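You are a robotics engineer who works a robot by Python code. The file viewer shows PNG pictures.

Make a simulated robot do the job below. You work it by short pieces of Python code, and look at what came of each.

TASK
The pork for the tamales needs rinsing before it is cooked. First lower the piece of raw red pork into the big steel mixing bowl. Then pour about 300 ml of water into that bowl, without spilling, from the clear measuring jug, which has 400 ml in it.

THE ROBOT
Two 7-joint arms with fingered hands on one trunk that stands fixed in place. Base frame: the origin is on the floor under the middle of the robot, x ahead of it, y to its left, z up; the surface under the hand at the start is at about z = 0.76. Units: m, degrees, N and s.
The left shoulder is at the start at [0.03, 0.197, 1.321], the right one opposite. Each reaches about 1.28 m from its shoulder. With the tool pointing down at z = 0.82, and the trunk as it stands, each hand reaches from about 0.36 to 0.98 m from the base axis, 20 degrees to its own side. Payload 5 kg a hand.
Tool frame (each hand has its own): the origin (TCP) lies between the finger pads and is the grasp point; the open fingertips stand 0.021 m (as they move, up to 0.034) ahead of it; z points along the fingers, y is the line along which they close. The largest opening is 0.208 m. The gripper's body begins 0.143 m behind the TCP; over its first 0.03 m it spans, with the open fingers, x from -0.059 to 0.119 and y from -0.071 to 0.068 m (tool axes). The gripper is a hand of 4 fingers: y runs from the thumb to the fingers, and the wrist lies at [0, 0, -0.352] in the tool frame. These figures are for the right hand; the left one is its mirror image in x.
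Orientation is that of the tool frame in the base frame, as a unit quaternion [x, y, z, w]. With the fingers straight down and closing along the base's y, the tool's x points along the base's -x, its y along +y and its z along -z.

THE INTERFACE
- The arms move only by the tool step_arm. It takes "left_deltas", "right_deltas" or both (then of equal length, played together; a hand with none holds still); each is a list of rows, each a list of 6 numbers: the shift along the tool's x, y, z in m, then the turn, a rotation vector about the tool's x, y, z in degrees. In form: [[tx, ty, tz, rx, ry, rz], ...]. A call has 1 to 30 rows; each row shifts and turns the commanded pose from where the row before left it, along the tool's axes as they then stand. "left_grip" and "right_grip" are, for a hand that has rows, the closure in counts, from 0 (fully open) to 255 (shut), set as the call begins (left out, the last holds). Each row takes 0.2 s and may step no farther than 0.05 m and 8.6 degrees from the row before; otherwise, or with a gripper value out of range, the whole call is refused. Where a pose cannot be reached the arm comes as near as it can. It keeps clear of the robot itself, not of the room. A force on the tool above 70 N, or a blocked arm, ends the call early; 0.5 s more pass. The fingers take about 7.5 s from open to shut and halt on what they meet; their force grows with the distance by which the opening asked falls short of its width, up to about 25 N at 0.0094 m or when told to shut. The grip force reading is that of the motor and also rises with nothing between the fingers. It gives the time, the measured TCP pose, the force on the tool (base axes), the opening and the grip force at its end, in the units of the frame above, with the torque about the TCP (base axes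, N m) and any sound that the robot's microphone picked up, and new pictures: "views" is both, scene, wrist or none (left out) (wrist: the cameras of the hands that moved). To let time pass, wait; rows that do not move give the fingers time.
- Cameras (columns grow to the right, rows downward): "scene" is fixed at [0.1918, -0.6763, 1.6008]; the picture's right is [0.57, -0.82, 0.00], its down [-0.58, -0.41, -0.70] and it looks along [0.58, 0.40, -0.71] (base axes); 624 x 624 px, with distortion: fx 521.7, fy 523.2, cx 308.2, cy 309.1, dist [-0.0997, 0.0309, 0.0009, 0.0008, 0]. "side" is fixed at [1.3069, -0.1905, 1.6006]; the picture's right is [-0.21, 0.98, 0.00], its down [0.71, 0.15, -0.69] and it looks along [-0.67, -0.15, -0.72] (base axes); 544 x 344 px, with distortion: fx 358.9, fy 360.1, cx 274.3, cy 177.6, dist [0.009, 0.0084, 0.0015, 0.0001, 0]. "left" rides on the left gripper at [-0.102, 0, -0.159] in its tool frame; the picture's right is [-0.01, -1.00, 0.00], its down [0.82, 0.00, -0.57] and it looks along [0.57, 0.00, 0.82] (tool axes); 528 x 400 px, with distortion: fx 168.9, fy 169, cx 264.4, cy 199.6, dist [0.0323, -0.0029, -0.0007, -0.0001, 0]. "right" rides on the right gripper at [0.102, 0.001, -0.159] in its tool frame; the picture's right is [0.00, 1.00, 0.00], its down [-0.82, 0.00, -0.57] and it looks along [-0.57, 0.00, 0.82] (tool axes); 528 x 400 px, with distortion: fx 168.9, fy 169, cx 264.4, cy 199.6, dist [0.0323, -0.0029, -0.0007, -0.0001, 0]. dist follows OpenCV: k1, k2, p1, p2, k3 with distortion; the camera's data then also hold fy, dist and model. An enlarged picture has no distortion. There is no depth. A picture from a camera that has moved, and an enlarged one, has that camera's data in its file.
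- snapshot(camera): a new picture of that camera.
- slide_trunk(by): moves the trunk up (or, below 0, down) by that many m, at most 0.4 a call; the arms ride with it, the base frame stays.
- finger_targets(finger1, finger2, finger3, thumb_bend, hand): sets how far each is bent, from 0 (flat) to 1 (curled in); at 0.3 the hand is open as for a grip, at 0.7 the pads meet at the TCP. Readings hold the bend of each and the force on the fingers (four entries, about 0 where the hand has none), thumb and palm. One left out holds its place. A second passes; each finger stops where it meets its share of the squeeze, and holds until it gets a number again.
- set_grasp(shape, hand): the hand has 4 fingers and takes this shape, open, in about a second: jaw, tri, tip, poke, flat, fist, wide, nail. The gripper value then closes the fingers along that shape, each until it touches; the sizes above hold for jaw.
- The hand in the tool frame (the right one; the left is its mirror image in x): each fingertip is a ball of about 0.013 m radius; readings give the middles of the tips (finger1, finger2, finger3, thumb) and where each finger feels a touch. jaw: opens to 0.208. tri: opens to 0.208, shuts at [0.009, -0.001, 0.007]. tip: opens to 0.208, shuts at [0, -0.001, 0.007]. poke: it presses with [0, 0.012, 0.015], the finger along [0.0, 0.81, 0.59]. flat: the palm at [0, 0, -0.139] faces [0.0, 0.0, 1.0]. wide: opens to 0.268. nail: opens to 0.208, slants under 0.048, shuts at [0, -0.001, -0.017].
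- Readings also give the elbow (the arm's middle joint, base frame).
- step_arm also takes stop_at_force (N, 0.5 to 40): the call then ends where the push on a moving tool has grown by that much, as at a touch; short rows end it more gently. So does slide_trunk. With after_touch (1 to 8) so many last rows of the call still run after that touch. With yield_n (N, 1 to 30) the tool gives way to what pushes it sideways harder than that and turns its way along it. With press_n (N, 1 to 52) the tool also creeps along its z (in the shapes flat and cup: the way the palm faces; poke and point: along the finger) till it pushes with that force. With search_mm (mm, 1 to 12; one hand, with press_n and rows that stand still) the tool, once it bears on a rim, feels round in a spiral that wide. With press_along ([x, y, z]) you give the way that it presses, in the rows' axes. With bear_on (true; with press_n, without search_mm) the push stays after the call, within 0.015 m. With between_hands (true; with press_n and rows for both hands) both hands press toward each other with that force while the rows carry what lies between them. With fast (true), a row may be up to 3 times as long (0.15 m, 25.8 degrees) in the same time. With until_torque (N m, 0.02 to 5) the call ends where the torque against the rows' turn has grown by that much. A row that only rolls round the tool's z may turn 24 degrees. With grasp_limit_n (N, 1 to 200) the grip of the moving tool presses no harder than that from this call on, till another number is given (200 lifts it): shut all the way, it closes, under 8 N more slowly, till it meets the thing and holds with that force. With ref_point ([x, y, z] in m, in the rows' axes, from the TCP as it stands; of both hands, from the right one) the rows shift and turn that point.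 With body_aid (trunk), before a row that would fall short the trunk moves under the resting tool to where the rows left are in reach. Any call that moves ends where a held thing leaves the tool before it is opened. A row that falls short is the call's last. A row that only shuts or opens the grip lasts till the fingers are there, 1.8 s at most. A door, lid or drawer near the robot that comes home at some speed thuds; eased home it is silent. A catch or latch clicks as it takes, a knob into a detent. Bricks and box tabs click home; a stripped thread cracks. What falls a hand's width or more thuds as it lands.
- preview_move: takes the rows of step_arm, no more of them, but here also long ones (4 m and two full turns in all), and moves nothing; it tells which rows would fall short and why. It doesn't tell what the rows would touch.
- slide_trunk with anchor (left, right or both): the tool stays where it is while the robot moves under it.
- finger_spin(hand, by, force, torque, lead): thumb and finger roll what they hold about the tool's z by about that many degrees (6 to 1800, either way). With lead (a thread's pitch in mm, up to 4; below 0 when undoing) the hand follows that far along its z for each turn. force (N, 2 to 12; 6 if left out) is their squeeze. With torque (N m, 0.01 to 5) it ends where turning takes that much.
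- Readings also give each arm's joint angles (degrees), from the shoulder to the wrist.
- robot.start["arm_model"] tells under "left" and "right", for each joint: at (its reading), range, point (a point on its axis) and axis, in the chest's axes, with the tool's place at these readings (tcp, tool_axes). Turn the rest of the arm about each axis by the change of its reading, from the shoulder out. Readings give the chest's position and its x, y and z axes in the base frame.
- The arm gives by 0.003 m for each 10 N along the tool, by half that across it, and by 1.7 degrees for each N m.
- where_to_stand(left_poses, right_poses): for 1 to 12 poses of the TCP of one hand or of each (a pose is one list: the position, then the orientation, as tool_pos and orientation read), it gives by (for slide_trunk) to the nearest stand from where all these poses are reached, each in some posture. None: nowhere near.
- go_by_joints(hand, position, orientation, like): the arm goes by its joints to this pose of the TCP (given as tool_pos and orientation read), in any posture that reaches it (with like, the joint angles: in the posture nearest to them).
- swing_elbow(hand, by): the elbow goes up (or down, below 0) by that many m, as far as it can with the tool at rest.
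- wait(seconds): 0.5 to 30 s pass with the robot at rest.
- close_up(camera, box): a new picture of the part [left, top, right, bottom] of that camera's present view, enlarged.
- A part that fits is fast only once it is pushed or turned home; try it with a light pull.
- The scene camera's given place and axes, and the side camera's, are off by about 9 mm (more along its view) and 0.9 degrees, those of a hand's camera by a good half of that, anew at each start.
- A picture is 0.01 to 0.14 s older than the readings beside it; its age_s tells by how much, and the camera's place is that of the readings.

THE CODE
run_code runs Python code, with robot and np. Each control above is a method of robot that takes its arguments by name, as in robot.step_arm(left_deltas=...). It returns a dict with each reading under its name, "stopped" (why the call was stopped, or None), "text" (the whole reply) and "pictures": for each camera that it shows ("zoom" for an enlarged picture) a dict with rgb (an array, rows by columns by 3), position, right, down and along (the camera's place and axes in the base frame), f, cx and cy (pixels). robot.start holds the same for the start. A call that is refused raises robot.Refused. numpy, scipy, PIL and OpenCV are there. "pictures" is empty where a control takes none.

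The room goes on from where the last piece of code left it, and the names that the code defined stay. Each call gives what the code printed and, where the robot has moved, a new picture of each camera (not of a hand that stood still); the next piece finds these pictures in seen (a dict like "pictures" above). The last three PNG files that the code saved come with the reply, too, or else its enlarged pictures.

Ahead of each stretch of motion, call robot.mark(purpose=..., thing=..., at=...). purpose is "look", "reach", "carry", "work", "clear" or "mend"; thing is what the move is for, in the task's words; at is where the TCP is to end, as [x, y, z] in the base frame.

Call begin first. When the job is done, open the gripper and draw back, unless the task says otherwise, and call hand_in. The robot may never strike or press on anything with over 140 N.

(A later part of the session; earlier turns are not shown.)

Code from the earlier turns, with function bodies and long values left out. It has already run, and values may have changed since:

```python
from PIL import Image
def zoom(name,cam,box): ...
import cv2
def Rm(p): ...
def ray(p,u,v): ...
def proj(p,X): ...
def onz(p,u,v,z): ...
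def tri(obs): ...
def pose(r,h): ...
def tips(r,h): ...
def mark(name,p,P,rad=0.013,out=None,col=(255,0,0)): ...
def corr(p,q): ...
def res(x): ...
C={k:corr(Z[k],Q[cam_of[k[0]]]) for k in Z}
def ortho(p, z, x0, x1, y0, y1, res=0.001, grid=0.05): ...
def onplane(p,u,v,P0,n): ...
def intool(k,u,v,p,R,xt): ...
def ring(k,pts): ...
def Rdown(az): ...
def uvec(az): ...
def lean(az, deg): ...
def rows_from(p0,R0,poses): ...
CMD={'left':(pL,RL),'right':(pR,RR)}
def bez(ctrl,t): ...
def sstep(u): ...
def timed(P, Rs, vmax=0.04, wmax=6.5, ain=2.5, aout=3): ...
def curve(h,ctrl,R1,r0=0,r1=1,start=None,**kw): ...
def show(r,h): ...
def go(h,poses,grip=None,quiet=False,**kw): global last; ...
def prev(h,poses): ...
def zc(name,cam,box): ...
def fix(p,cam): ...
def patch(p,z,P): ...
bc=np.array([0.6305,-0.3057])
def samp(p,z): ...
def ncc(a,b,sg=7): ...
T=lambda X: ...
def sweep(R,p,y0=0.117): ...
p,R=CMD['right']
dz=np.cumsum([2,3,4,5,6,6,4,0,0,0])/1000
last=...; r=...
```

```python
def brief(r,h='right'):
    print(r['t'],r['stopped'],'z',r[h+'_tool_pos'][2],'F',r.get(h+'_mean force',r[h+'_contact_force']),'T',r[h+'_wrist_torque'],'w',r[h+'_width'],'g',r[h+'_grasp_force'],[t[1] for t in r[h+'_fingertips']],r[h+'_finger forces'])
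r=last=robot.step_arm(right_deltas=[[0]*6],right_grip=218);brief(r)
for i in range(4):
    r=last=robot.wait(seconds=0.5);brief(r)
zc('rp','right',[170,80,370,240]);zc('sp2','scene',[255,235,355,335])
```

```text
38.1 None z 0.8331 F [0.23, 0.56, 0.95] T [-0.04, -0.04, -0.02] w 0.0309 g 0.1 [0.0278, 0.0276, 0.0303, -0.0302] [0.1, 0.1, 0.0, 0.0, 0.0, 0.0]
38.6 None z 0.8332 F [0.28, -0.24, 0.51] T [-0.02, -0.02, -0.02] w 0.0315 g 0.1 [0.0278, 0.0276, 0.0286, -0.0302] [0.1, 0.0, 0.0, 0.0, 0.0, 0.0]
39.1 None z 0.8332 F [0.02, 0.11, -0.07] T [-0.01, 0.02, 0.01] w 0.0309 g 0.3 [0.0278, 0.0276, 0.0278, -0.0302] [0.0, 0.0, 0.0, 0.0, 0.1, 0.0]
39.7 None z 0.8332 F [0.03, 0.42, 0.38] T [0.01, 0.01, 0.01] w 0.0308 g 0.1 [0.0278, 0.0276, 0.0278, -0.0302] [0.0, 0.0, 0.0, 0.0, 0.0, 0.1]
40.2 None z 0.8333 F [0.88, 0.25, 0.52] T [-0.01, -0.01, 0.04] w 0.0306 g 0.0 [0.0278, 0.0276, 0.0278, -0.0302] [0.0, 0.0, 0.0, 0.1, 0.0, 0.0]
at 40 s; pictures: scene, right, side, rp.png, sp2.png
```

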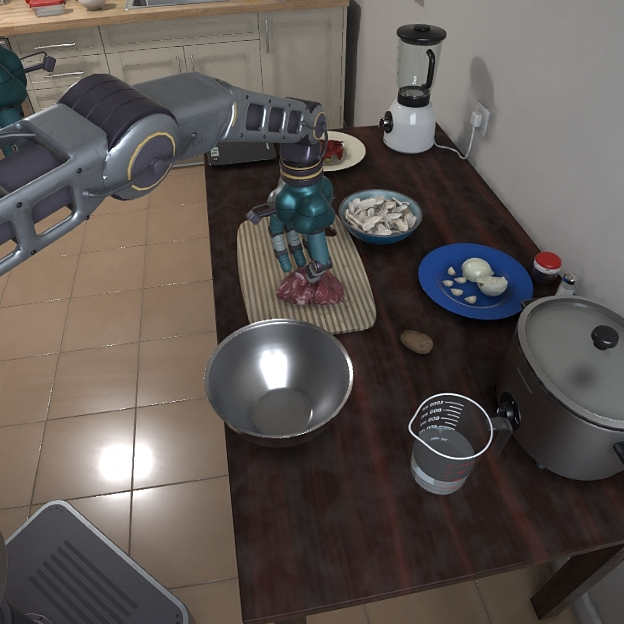

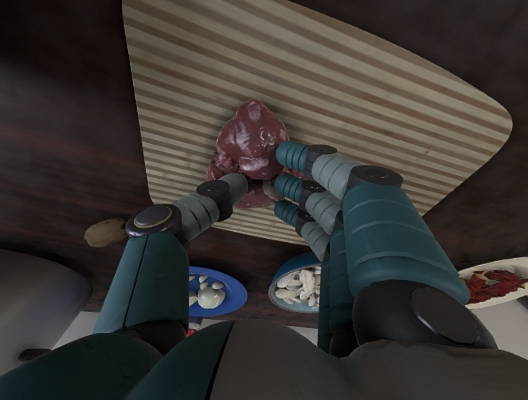

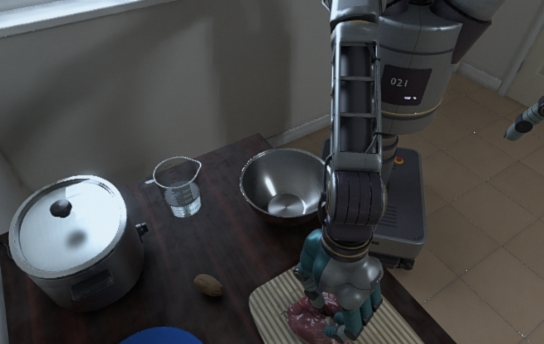

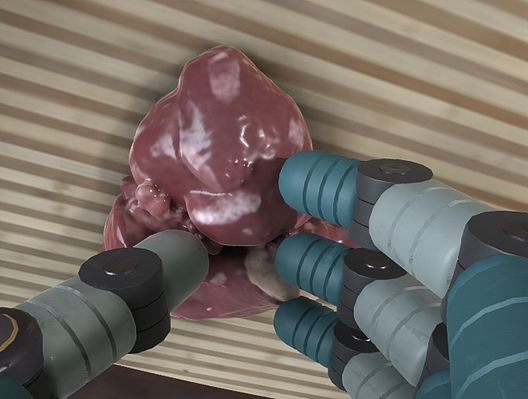

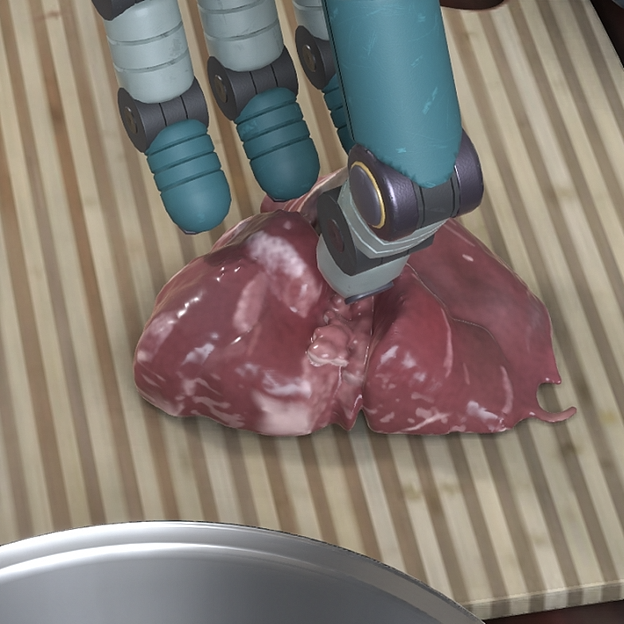

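```python
robot.mark(purpose='mend',thing='piece of raw red pork',at=[0.945,-0.16,0.795])
r=last=robot.set_grasp(shape='jaw',hand='right');brief(r)
zc('rp4','right',[180,80,330,230]);zc('sp4','scene',[260,235,360,335]);zc('dp4','side',[265,275,375,344])
zc('sc4','scene',[200,195,400,395]);zc('dc4','side',[230,215,450,344]);zc('rc4','right',[100,0,528,300])
Image.fromarray(np.hstack([ortho(C[k],0.78,0.84,1.06,-0.28,-0.04,0.0005,0.02) for k in('sp4','dp4','rp4')])).save('o5.png')
# edges: board's left edge and the table's edge
def edge(p,pts,z):
    P=np.array([onz(p,u,v,z) for u,v in pts]);return np.c_[P@uvec(45),P@uvec(135)].round(4)
def orthoR(p,z,a0,a1,b0,b1,res=.0005,grid=.02):
    a=np.arange(a1,a0,-res);b=np.arange(b1,b0,-res);AA,BB=np.meshgrid(a,b,indexing='ij')
    P=AA.reshape(-1,1)*uvec(45)+BB.reshape(-1,1)*uvec(135)+[0,0,z]
    uv=proj(p,P).astype(np.float32).reshape(*AA.shape,2);im=cv2.remap(p['rgb'],uv[...,0],uv[...,1],cv2.INTER_CUBIC)
    for g in np.arange(np.ceil(a0/grid)*grid,a1,grid):
        i=int(round((a1-g)/res));cv2.line(im,(0,i),(15,i),(0,200,0),1);cv2.putText(im,'%.2f'%g,(0,i),0,.35,(255,255,0))
    for g in np.arange(np.ceil(b0/grid)*grid,b1,grid):
        i=int(round((b1-g)/res));cv2.line(im,(i,0),(i,im.shape[0]),(0,200,0),1);cv2.putText(im,'%.2f'%g,(i,10),0,.33,(255,255,0))
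    return im
Image.fromarray(np.hstack([orthoR(C[k],0.763,0.38,0.76,-0.74,-0.54) for k in('sc4','dc4','rc4')])).save('o6.png')
Image.fromarray(C['rp4']['rgb']).save('rp4.png')
```

```text
41.1 None z 0.8332 F [-0.1, 0.2, 0.3] T [-0.06, -0.02, -0.02] w 0.0959 g 0.1 [0.0594, 0.0604, 0.0611, -0.0645] [0.0, 0.0, 0.0, 0.0, 0.0, 0.1]
at 42 s; pictures: scene, right, side, o5.png, o6.png, rp4.png
```

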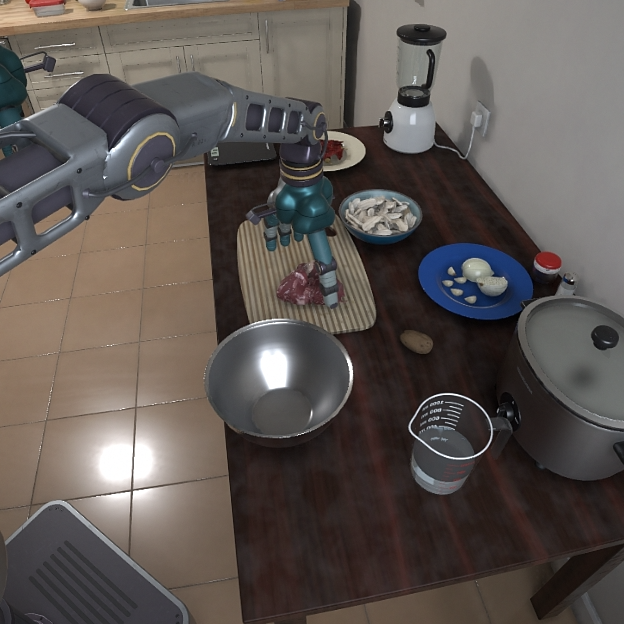

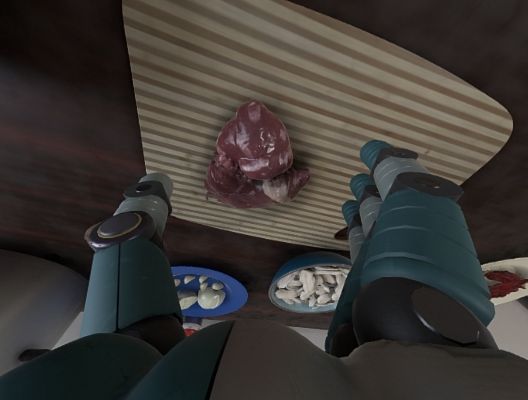

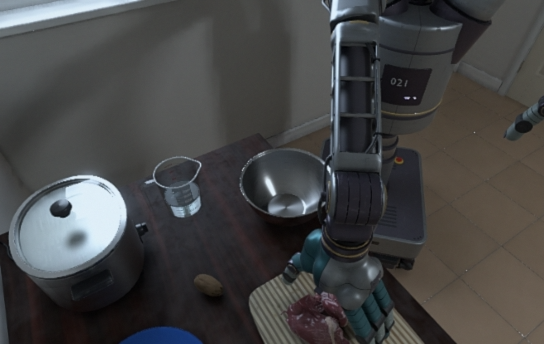

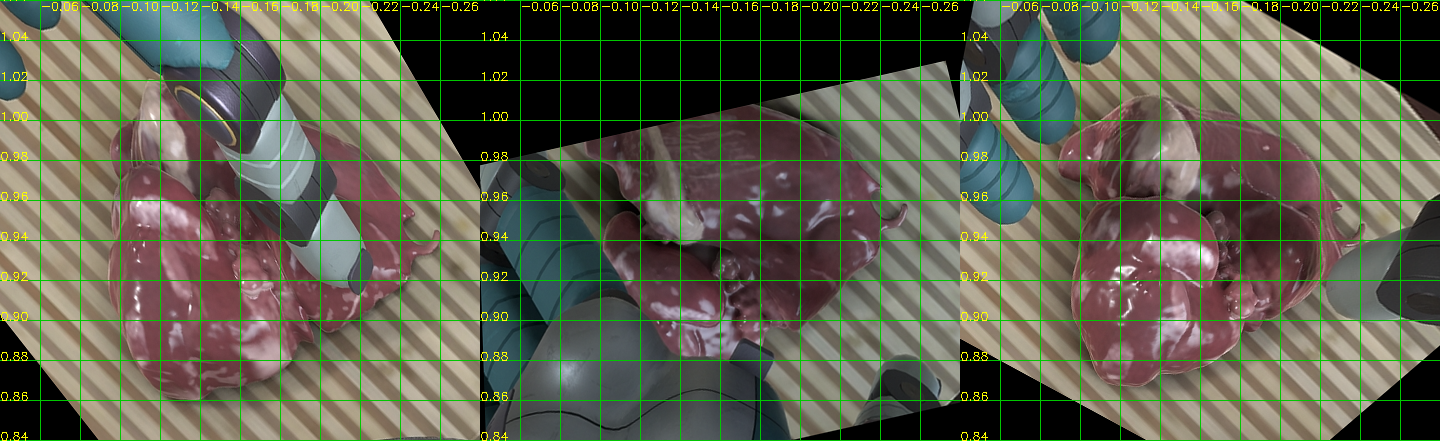

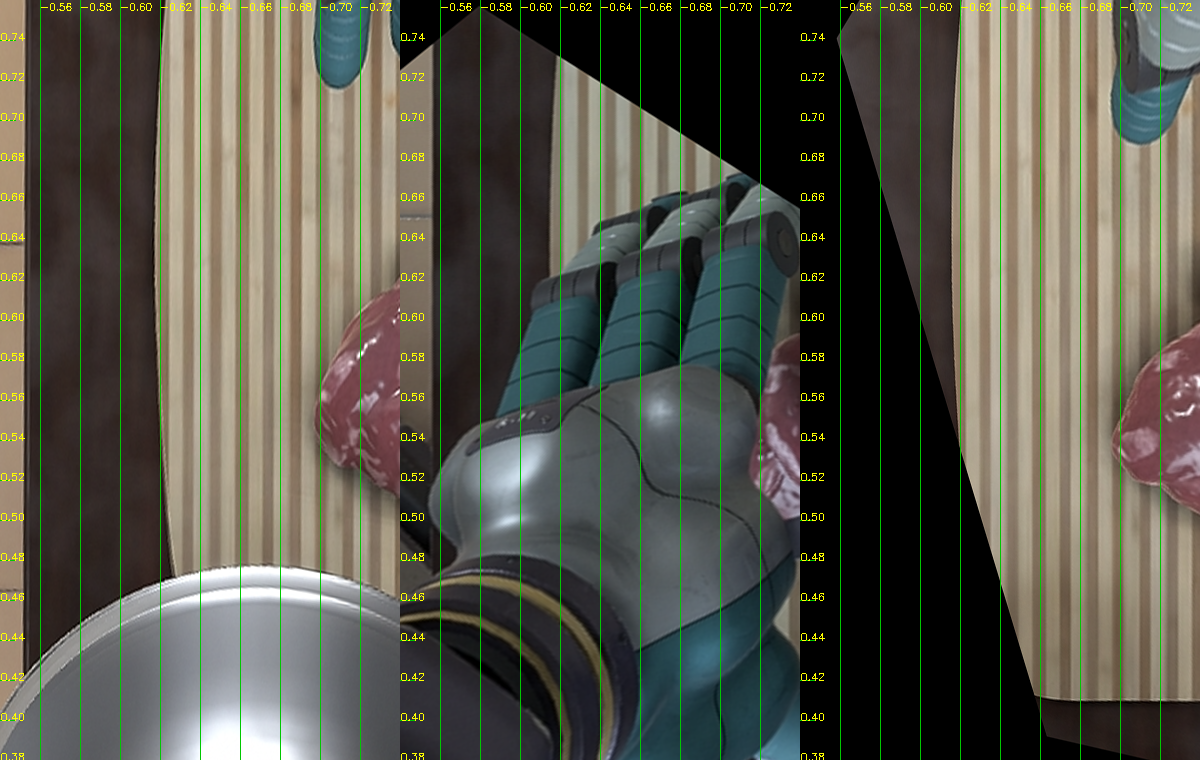

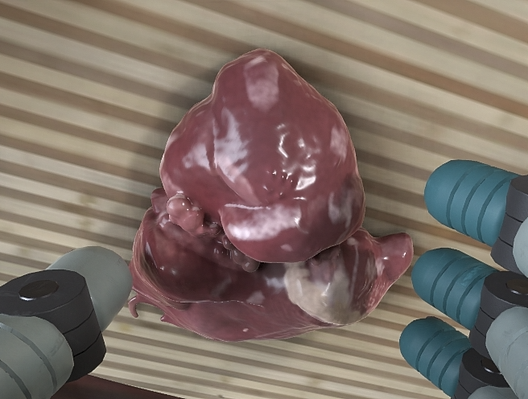

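```python
r=last=robot.wait(seconds=0.5);brief(r)
CMD['right']=pose(last,'right');p,R=CMD['right']
Rg=lean(275,1.5)*lean(183,2.0)*Rdown(94);pg=np.array([.936,-.161,.806])
path=curve('right',[pg+[0,0,.02],pg],Rg,r1=.85,vmax=.006,wmax=7,ain=1.5,aout=1)
path+=[(pg-[0,0,d],Rg) for d in np.cumsum([3,2,1.5,1.5,1.5,1.5,1.5,1.5,1.5,1.5,1.5,-1.5])/1000]
prev('right',path)
robot.mark(purpose='mend',thing='piece of raw red pork',at=[0.936,-0.161,0.795])
r=go('right',path,grip=50,stop_at_force=3,after_touch=1)
print([l for l in r['text'].split('\n') if 'touch' in l]);print(tips(r,'right'))
zc('rp5','right',[130,70,400,280]);zc('sp5','scene',[245,220,365,340]);zc('dp5','side',[250,255,390,344])
```

```text
42.6 None z 0.8328 F [0.31, -0.39, -0.2] T [0.03, 0.01, 0.0] w 0.2082 g 0.0 [0.1165, 0.1167, 0.1175, -0.1199] [0.0, 0.0, 0.0, 0.0, 0.1, 0.1]
20 every row is in reach
right fingertips at the last pose, as now bent (base frame): [[0.889, -0.049, 0.773], [0.926, -0.046, 0.775], [0.963, -0.044, 0.776], [0.943, -0.283, 0.773]]
rows 20 off target [-0.0014 -0.0035  0.0075] [-0.0482  0.0835  0.1542]
t 46.2 stopped None
   right_tool_pos [0.9346, -0.1645, 0.7965]
   right_orientation [-0.036, 0.999, 0.013, 0.016]
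   right_contact_force [0.8, -0.7, 0.4]
   right_wrist_torque [0.04, 0.0, -0.01]
   right_width 0.167
   right_grasp_force 0.1
   right_shape jaw
   right_bend [0.38, 0.38, 0.38, 0.38]
   right_finger forces [0.0, 0.0, 0.0, 0.0, 0.0, 0.1]
   right_fingertips [[0.037, 0.0968, 0.0085], [0.0, 0.0959, 0.0084], [-0.0372, 0.0963, 0.009], [0.0004, -0.0989, 0.0062]]
   right_joint angles [2.4, 83.9, 0.5, 34.6, -21.7, 60.4, -86.2]
   right_elbow [0.5128, -0.2164, 1.3237]
   right joints allow a turn about the tool's z of [270.0, -90.0]
   chest position [0.0058, 0.0001, 1.319]
['a touch in row 12; it went on from row 20']
[[ 0.891  -0.0704  0.7892]
 [ 0.9279 -0.0687  0.7905]
 [ 0.965  -0.0656  0.7911]
 [ 0.9416 -0.263   0.7878]]
at 46 s; pictures: scene, right, side, rp5.png, sp5.png, dp5.png
```

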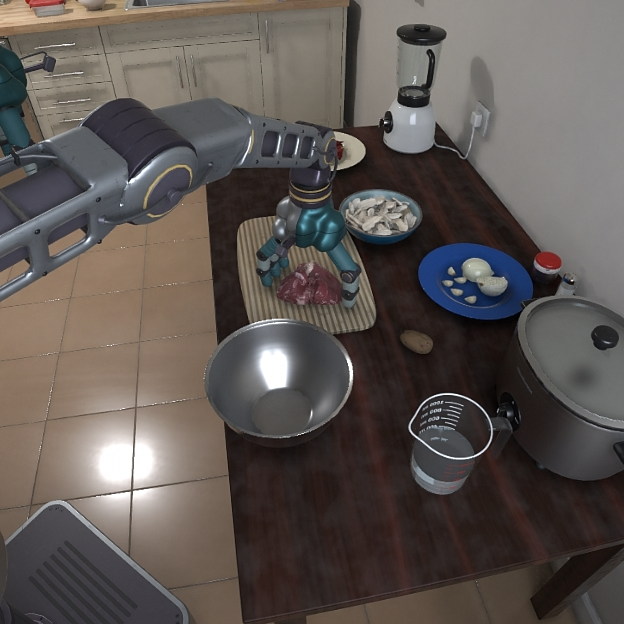

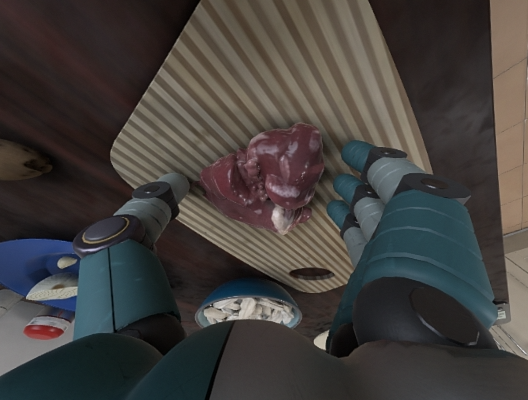

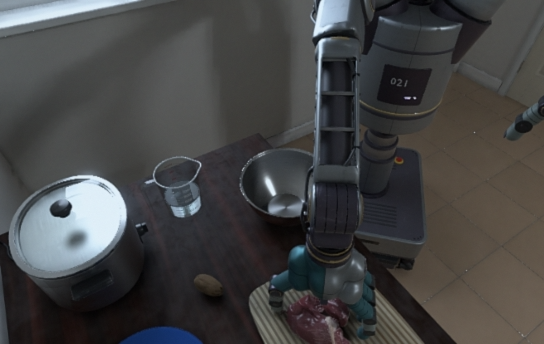

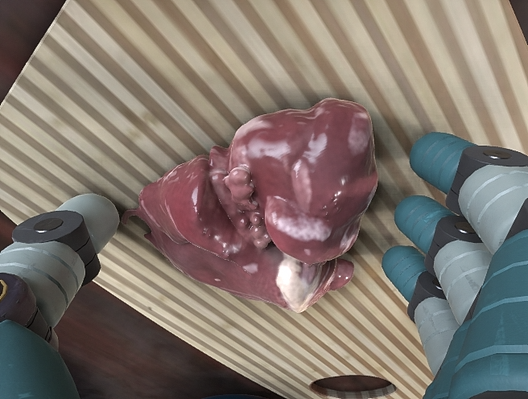

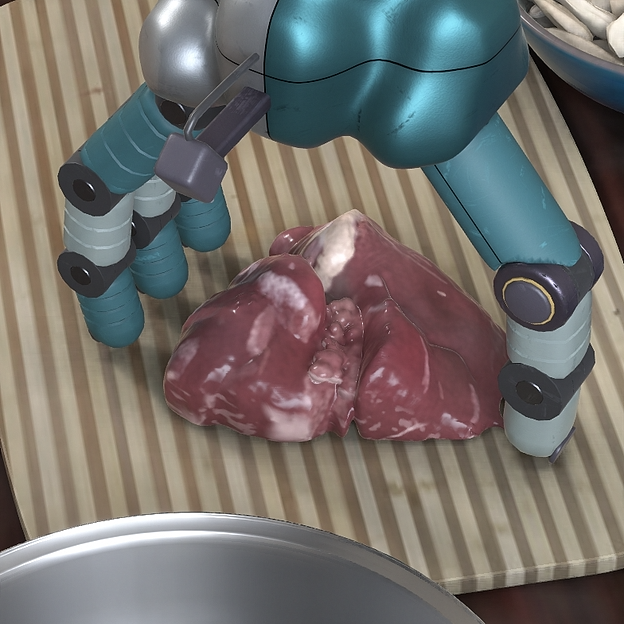

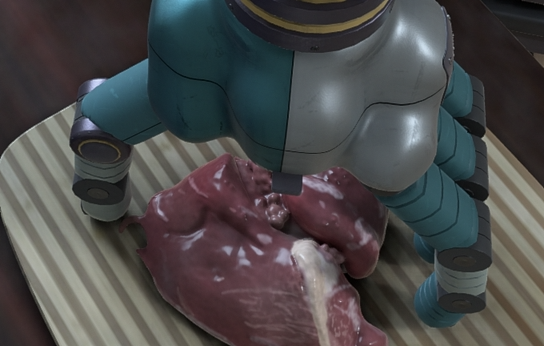

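```python
CMD['right']=pose(last,'right');p,R=CMD['right']
R1=lean(95,1.0)*R;p1=p+[0,0.002,-0.001]
r=go('right',[(p1,R1)]*12,grip=255,grasp_limit_n=12,quiet=True);brief(r)
for i in range(5):
    r=last=robot.wait(seconds=0.7);brief(r)
print(tips(r,'right'))
zc('rp6','right',[130,70,400,280]);zc('sp6','scene',[245,220,365,340]);zc('dp6','side',[250,255,390,344])
```

```text
rows 12 off target [-0.0006  0.0005 -0.0019] [-0.0386  0.1644 -0.0165]
49.0 None z 0.7936 F [-0.24, 0.61, 0.13] T [0.08, 0.06, -0.03] w 0.1134 g 0.0 [0.0687, 0.0692, 0.0611, -0.0754] [1.0, 0.0, 0.1, 0.0, 0.0, 0.0]
49.7 None z 0.7936 F [-0.62, 1.79, 0.42] T [0.09, -0.02, 0.06] w 0.1125 g 0.0 [0.0687, 0.0716, 0.0556, -0.0774] [0.8, 0.0, 0.1, 0.0, 0.0, 0.1]
50.4 None z 0.7936 F [-0.36, 2.09, 0.1] T [0.09, 0.05, 0.06] w 0.1124 g 10.7 [0.0687, 0.0716, 0.0551, -0.0774] [0.9, 0.1, 0.1, 0.1, 0.0, 0.0]
51.1 None z 0.7938 F [-0.33, 1.47, 1.13] T [0.03, 0.11, -0.03] w 0.1028 g 11.6 [0.0657, 0.0672, 0.0521, -0.0696] [1.6, 0.1, 0.0, 0.1, 0.1, 0.1]
51.8 None z 0.7935 F [-0.17, 1.07, 0.39] T [0.06, 0.11, 0.0] w 0.0977 g 12.2 [0.0631, 0.0632, 0.0492, -0.068] [1.8, 0.0, 0.1, 0.0, 0.0, 0.0]
52.5 None z 0.7938 F [-0.54, 1.2, 0.83] T [0.09, 0.13, 0.0] w 0.0957 g 12.4 [0.0616, 0.0619, 0.0486, -0.0663] [2.1, 0.0, 0.0, 0.0, 0.0, 0.0]
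[[ 0.8926 -0.1033  0.7839]
 [ 0.9299 -0.1004  0.7849]
 [ 0.9683 -0.1109  0.786 ]
 [ 0.9399 -0.2282  0.7875]]
at 52 s; pictures: scene, right, side, rp6.png, sp6.png, dp6.png
```

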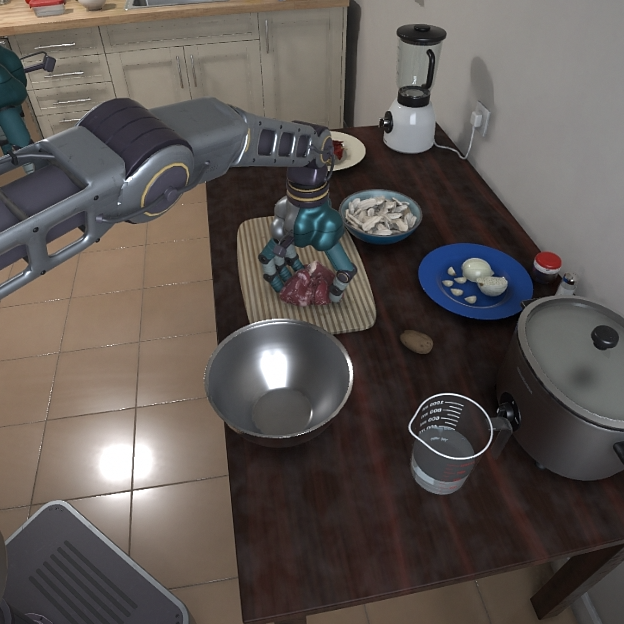

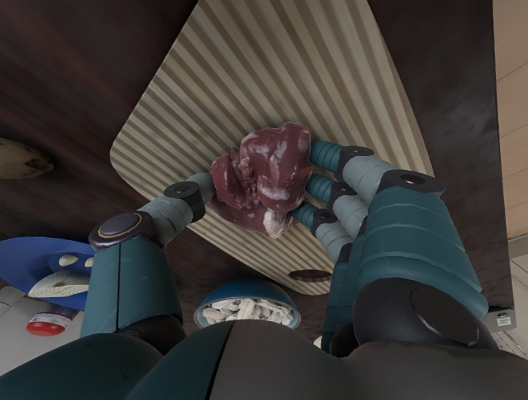

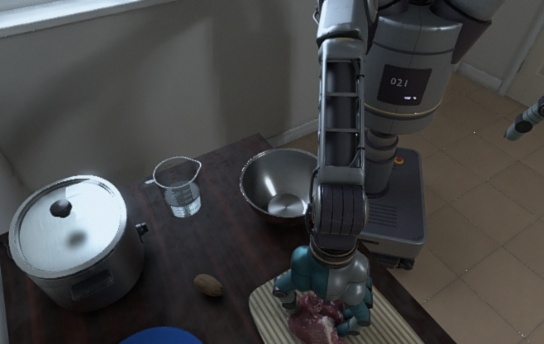

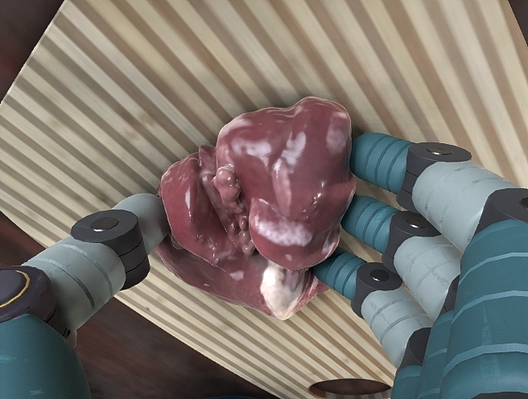

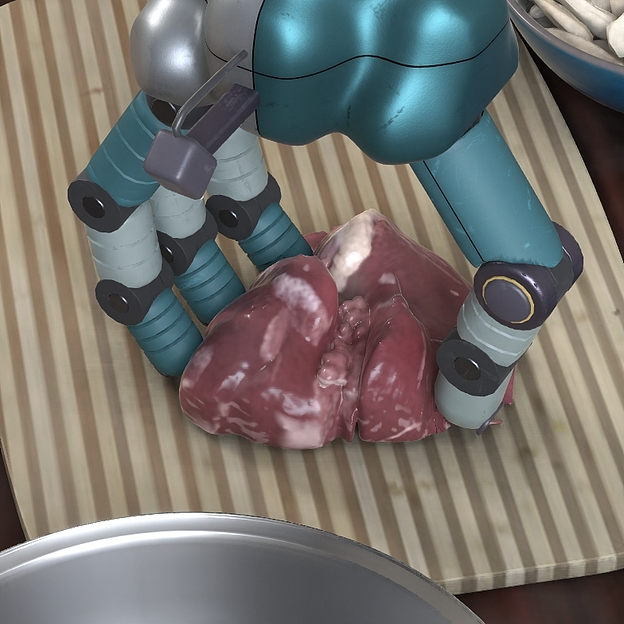

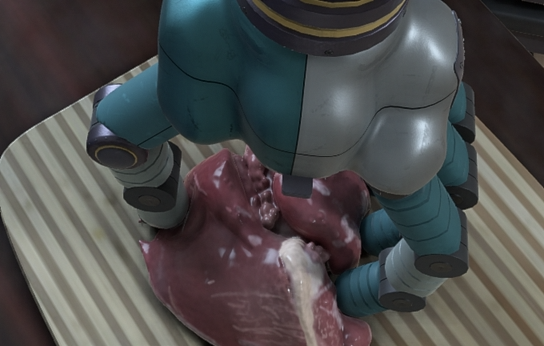

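```python
r=last=robot.wait(seconds=1.0);brief(r)
CMD['right']=pose(last,'right');p,R=CMD['right']
robot.mark(purpose='carry',thing='piece of raw red pork',at=[0.631,-0.305,0.81])
dz=np.cumsum([2,3,2,0,0,0])/1000
r=go('right',[(p+[0,0,d],R) for d in dz],quiet=True);brief(r)
for i in range(3):
    r=last=robot.wait(seconds=0.7);brief(r)
zc('rp7','right',[130,70,400,280]);zc('sp7','scene',[245,220,365,340]);zc('dp7','side',[250,255,390,344])
```

```text
53.5 None z 0.7938 F [0.0, 1.19, 0.45] T [0.03, 0.11, 0.02] w 0.0945 g 12.3 [0.0609, 0.0604, 0.0486, -0.0661] [2.3, 0.1, 0.0, 0.0, 0.1, 0.0]
rows 6 off target [ 0.0008  0.0006 -0.0005] [-0.1164 -0.0046  0.1127]
54.8 None z 0.8003 F [-0.15, 0.55, -3.67] T [-0.04, 0.05, 0.03] w 0.0931 g 12.5 [0.0589, 0.0609, 0.0464, -0.0661] [0.0, 0.0, 0.1, 0.0, 0.0, 0.0]
55.5 None z 0.8005 F [-0.02, 0.82, -2.69] T [-0.08, -0.03, 0.0] w 0.0926 g 12.2 [0.0587, 0.0609, 0.0461, -0.0661] [0.0, 0.0, 0.0, 0.1, 0.0, 0.1]
56.2 None z 0.8006 F [-0.16, 0.46, -2.14] T [-0.07, 0.02, 0.03] w 0.0921 g 11.7 [0.0587, 0.06, 0.0461, -0.0652] [0.0, 0.0, 0.0, 0.0, 0.1, 0.0]
56.9 None z 0.8006 F [0.55, 0.58, -1.97] T [-0.06, 0.03, 0.03] w 0.0913 g 12.1 [0.0587, 0.0607, 0.0461, -0.0652] [0.1, 0.1, 0.1, 0.0, 0.0, 0.0]
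at 57 s; pictures: scene, right, side, rp7.png, sp7.png, dp7.png
```

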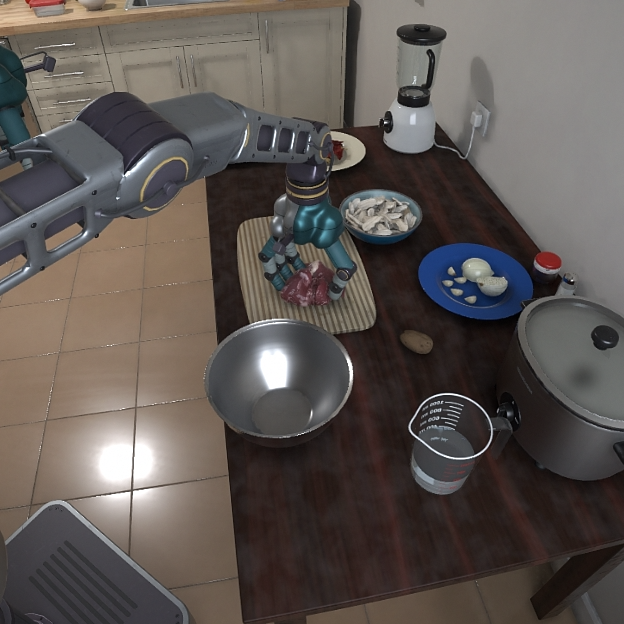

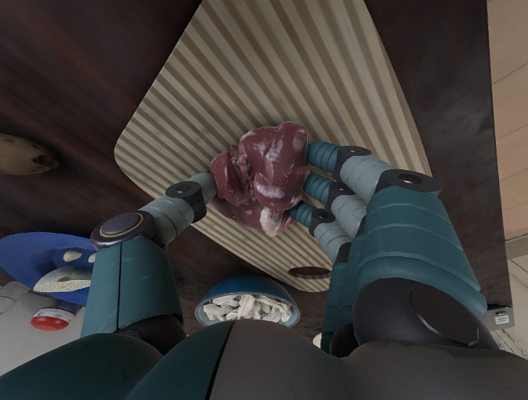

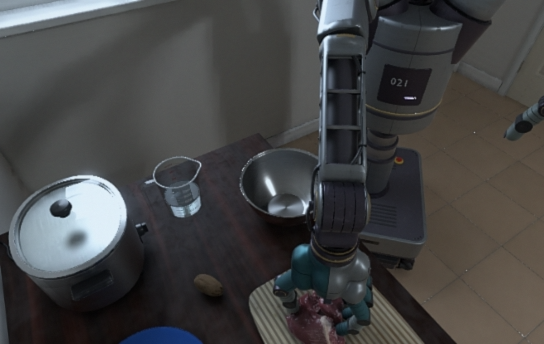

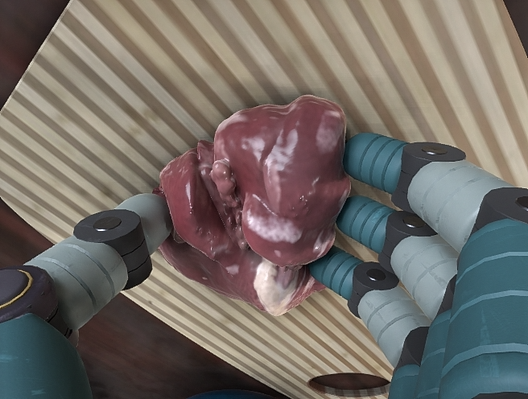

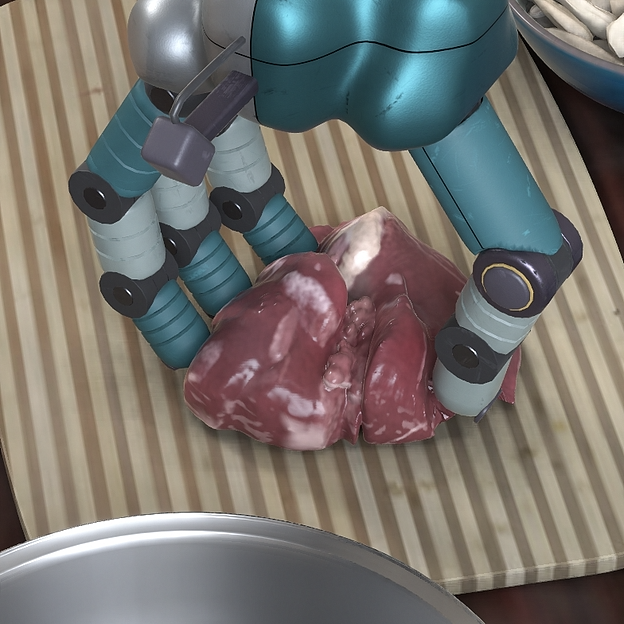

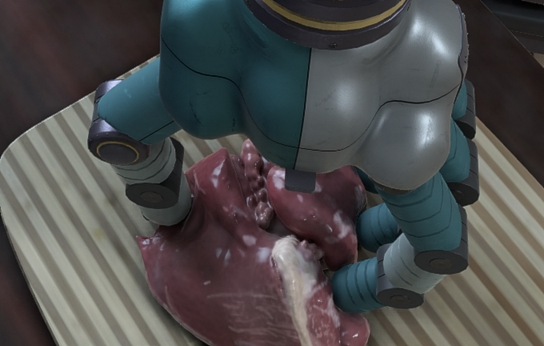

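```python
robot.mark(purpose='mend',thing='piece of raw red pork',at=[0.935,-0.162,0.794])
CMD['right']=pose(last,'right');p,R=CMD['right']
R1=lean(275,0.7)*R
r=go('right',[(p-[0,0,.0035],R1),(p-[0,0,.007],R1)]+[(p-[0,0,.007],R1)]*5,quiet=True);brief(r)
r=go('right',[CMD['right']]*4,grip=255,grasp_limit_n=24,quiet=True);brief(r)
for i in range(5):
    r=last=robot.wait(seconds=0.7);brief(r)
print(tips(r,'right'))
zc('rp8','right',[130,70,400,280]);zc('sp8','scene',[245,220,365,340]);zc('dp8','side',[250,255,390,344])
```

```text
rows 7 off target [-0.0005 -0.0001  0.0006] [-0.5743 -0.2858 -0.0001]
58.4 None z 0.7942 F [0.25, -0.48, 2.58] T [-0.28, -0.06, 0.01] w 0.0908 g 12.0 [0.0583, 0.0607, 0.0461, -0.0652] [0.2, 0.0, 0.0, 0.0, 0.0, 0.1]
rows 4 off target [-0.001  -0.0009 -0.0002] [-0.1187 -0.1534 -0.1065]
59.7 None z 0.7934 F [0.57, -0.99, 1.58] T [-0.05, 0.08, 0.0] w 0.0763 g 24.1 [0.0504, 0.0519, 0.0389, -0.0567] [1.9, 0.1, 0.0, 0.0, 0.0, 0.0]
60.5 None z 0.7932 F [-0.38, -0.57, -0.12] T [0.0, 0.11, -0.02] w 0.0661 g 23.9 [0.0449, 0.0471, 0.0351, -0.0496] [1.5, 0.0, 0.1, 0.0, 1.0, 0.1]
61.4 None z 0.7936 F [-0.43, 0.46, -2.34] T [0.11, 0.13, -0.04] w 0.0516 g 24.2 [0.0369, 0.0388, 0.0279, -0.0403] [2.0, 0.1, 0.1, 0.1, 0.0, 0.0]
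62.3 None z 0.7936 F [-0.1, 0.59, -2.98] T [0.06, 0.0, 0.01] w 0.0383 g 24.0 [0.0288, 0.0316, 0.0217, -0.0311] [0.2, 0.1, 0.5, 0.0, 0.0, 0.1]
63.1 None z 0.7934 F [-0.08, 0.26, -4.06] T [0.01, 0.02, 0.02] w 0.0334 g 24.3 [0.0256, 0.0296, 0.0182, -0.0279] [0.1, 0.1, 0.9, 0.0, 0.1, 0.0]
63.8 None z 0.7935 F [-0.18, 0.38, -3.6] T [0.01, 0.1, 0.03] w 0.0309 g 24.0 [0.0226, 0.0271, 0.0182, -0.0266] [0.0, 0.4, 0.0, 0.0, 0.1, 0.0]
[[ 0.896  -0.1418  0.7854]
 [ 0.9327 -0.1346  0.7862]
 [ 0.9705 -0.1408  0.7853]
 [ 0.9365 -0.1883  0.7906]]
at 64 s; pictures: scene, right, side, rp8.png, sp8.png, dp8.png
```

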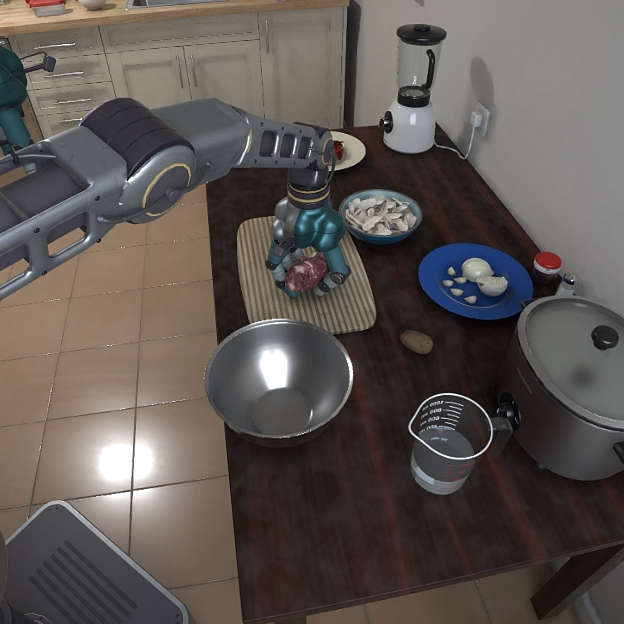

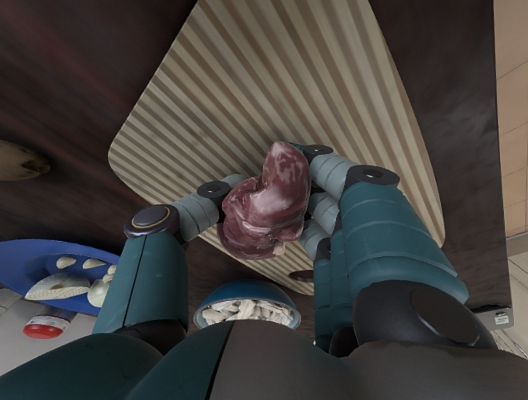

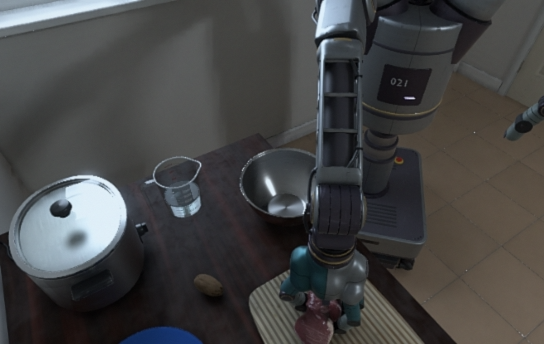

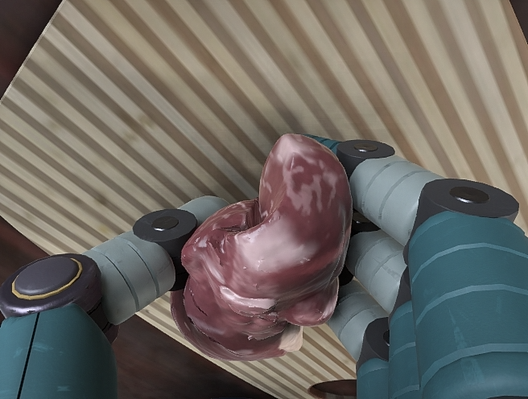

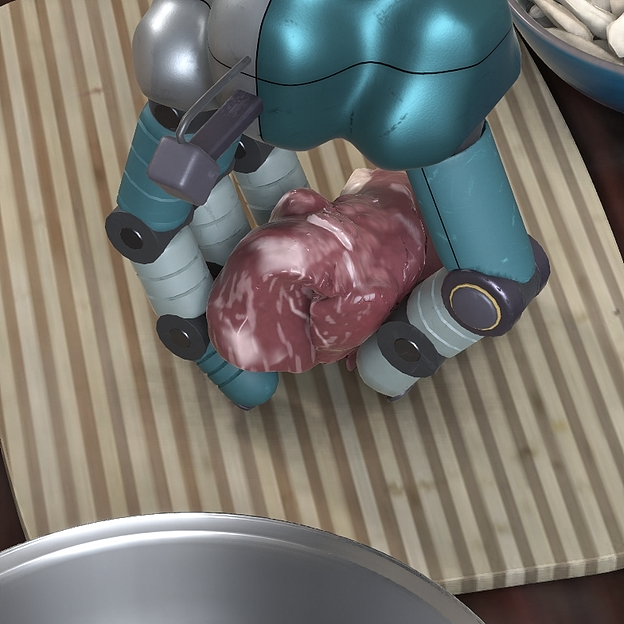

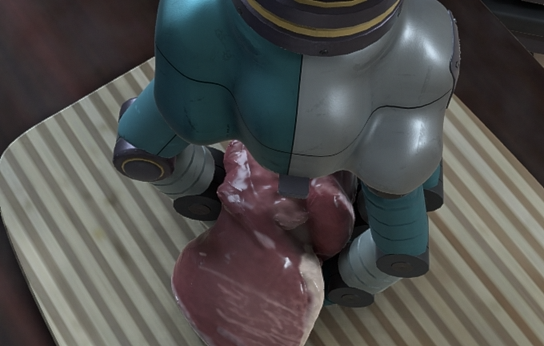

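```python
robot.mark(purpose='carry',thing='piece of raw red pork',at=[0.625,-0.305,0.795])
CMD['right']=pose(last,'right');p,R=CMD['right']
Rc=lean(140,18)*Rdown(94)
path=curve('right',[p+[0,0,.02],p+[-.006,-.002,.04]],Rc,r0=.1,vmax=.011,wmax=5,ain=1.5,aout=1.5)
r=go('right',path+[path[-1]]*3,grasp_limit_n=17,quiet=True);brief(r)
zc('rp9','right',[130,90,400,300]);zc('sp9','scene',[235,200,365,330]);zc('dp9','side',[250,255,390,344])
```

```text
rows 9 off target [0.0003 0.0008 0.0011] [-0.3811 -0.0923  0.025 ]
66.7 None z 0.8346 F [-0.14, 0.01, -4.78] T [-0.04, 0.11, -0.02] w 0.0277 g 16.2 [0.0226, 0.0271, 0.0174, -0.028] [0.0, 0.0, 0.0, 0.0, 0.0, 0.0]
at 67 s; pictures: scene, right, side, rp9.png, sp9.png, dp9.png
```

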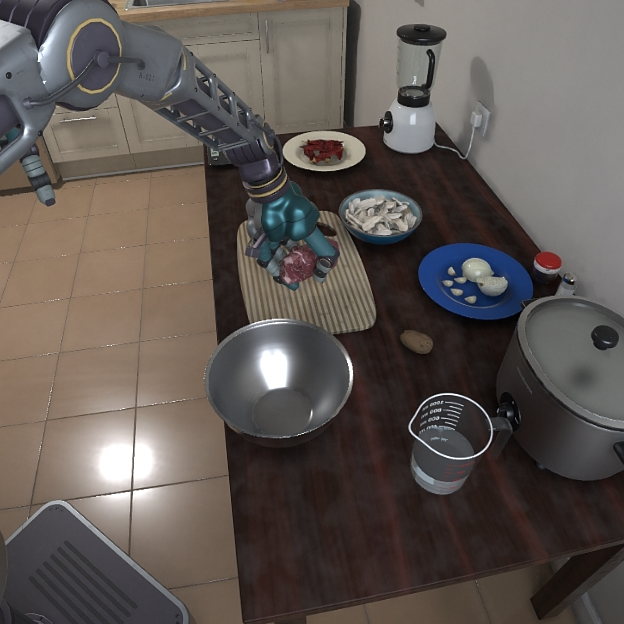

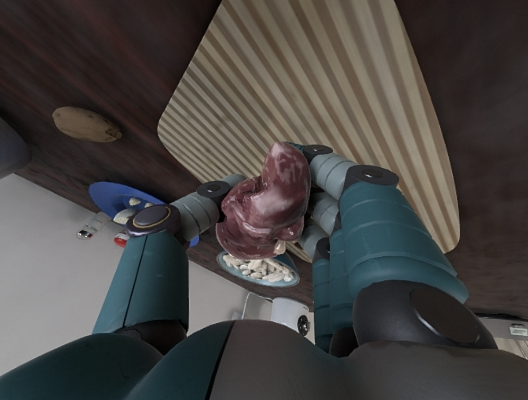

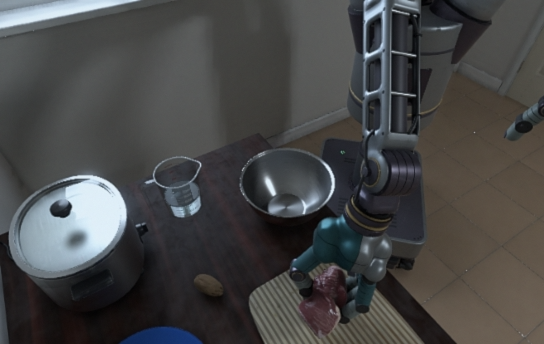

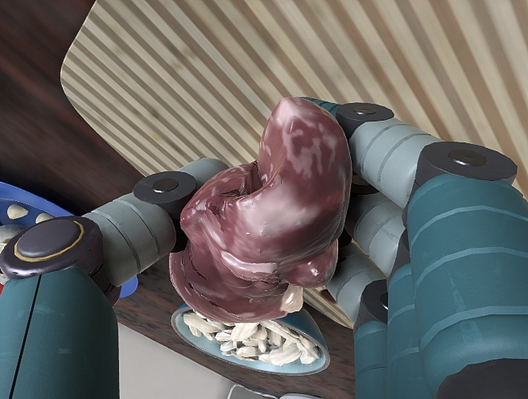

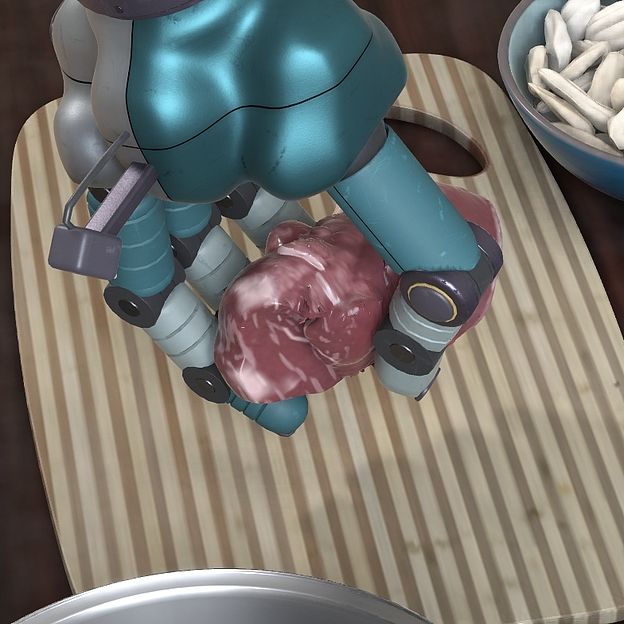

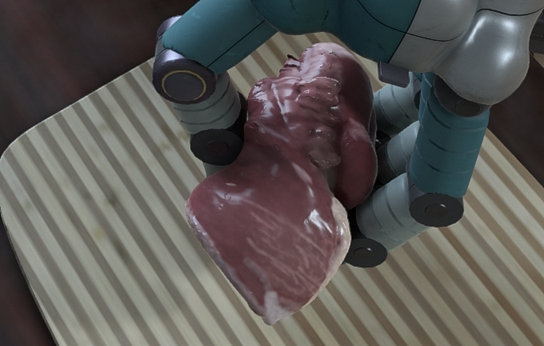

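```python
p,R=CMD['right']=pose(last,'right')
print(p,[onz(C['dp9'],272,322,z) for z in(.86,.88,.9)],tri([(C['dp9'],188,205),(C['sp9'],492,295)]))
pb=np.array([0.618,-0.308,0.845]);Rb=lean(150,11)*Rdown(94)
path=curve('right',[p+[-.02,-.01,.12],pb+[.10,.05,.17],pb+[0,0,.16],pb],Rb,r0=.6,vmax=.036,ain=2,aout=3)
for q,_ in path:print(q,round(np.linalg.norm(q[:2]-bc),3))
okp=all(q[2]>0.925 or np.linalg.norm(q[:2]-bc)>0.21 or np.linalg.norm(q[:2]-bc)<0.04 for q,_ in path)
t=robot.preview_move(right_deltas=rows_from(*CMD['right'],path))['text'];print(okp,t)
if okp and t.startswith('every'):
    r=go('right',path,quiet=True);brief(r)
    zc('rp10','right',[60,20,470,330]);zc('sp10','scene',[195,290,365,460]);zc('dp10','side',[215,135,360,235])
```

```text
[ 0.9287 -0.163   0.8346] [array([ 1.0199, -0.16  ,  0.86  ]), array([ 1.0274, -0.1607,  0.88  ]), array([ 1.0349, -0.1615,  0.9   ])] (array([ 0.9684, -0.2139,  0.8585]), [0.0011, 0.0011])
[ 0.927  -0.1638  0.8428] 0.329
[ 0.9186 -0.1678  0.8661] 0.319
[ 0.9011 -0.1758  0.8936] 0.3
[ 0.8789 -0.186   0.9166] 0.276
[ 0.8537 -0.1975  0.9356] 0.248
[ 0.8267 -0.2099  0.951 ] 0.218
[ 0.7982 -0.223   0.9631] 0.187
[ 0.7688 -0.2366  0.9718] 0.155
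[ 0.7386 -0.2506  0.9764] 0.121
[ 0.7082 -0.2648  0.976 ] 0.088
[ 0.6787 -0.2788  0.9687] 0.055
[ 0.6525 -0.2913  0.9521] 0.026
[ 0.6334 -0.3005  0.9263] 0.006
[ 0.6227 -0.3057  0.895 ] 0.008
[ 0.6188 -0.3076  0.8674] 0.012
[ 0.618  -0.308   0.8506] 0.013
[ 0.618 -0.308  0.845] 0.013
True every row is in reach
right fingertips at the last pose, as now bent (base frame): [[0.582, -0.29, 0.828], [0.618, -0.282, 0.832], [0.655, -0.29, 0.837], [0.621, -0.337, 0.842]]
rows 17 off target [ 0.0004 -0.0009  0.0001] [0.0785 0.0446 0.1486]
70.5 None z 0.8451 F [0.0, -0.8, -4.6] T [-0.05, 0.06, -0.01] w 0.0278 g 16.5 [0.0226, 0.0271, 0.0174, -0.028] [0.0, 0.1, 0.0, 0.0, 0.0, 0.0]
at 70 s; pictures: scene, right, side, rp10.png, sp10.png, dp10.png
```

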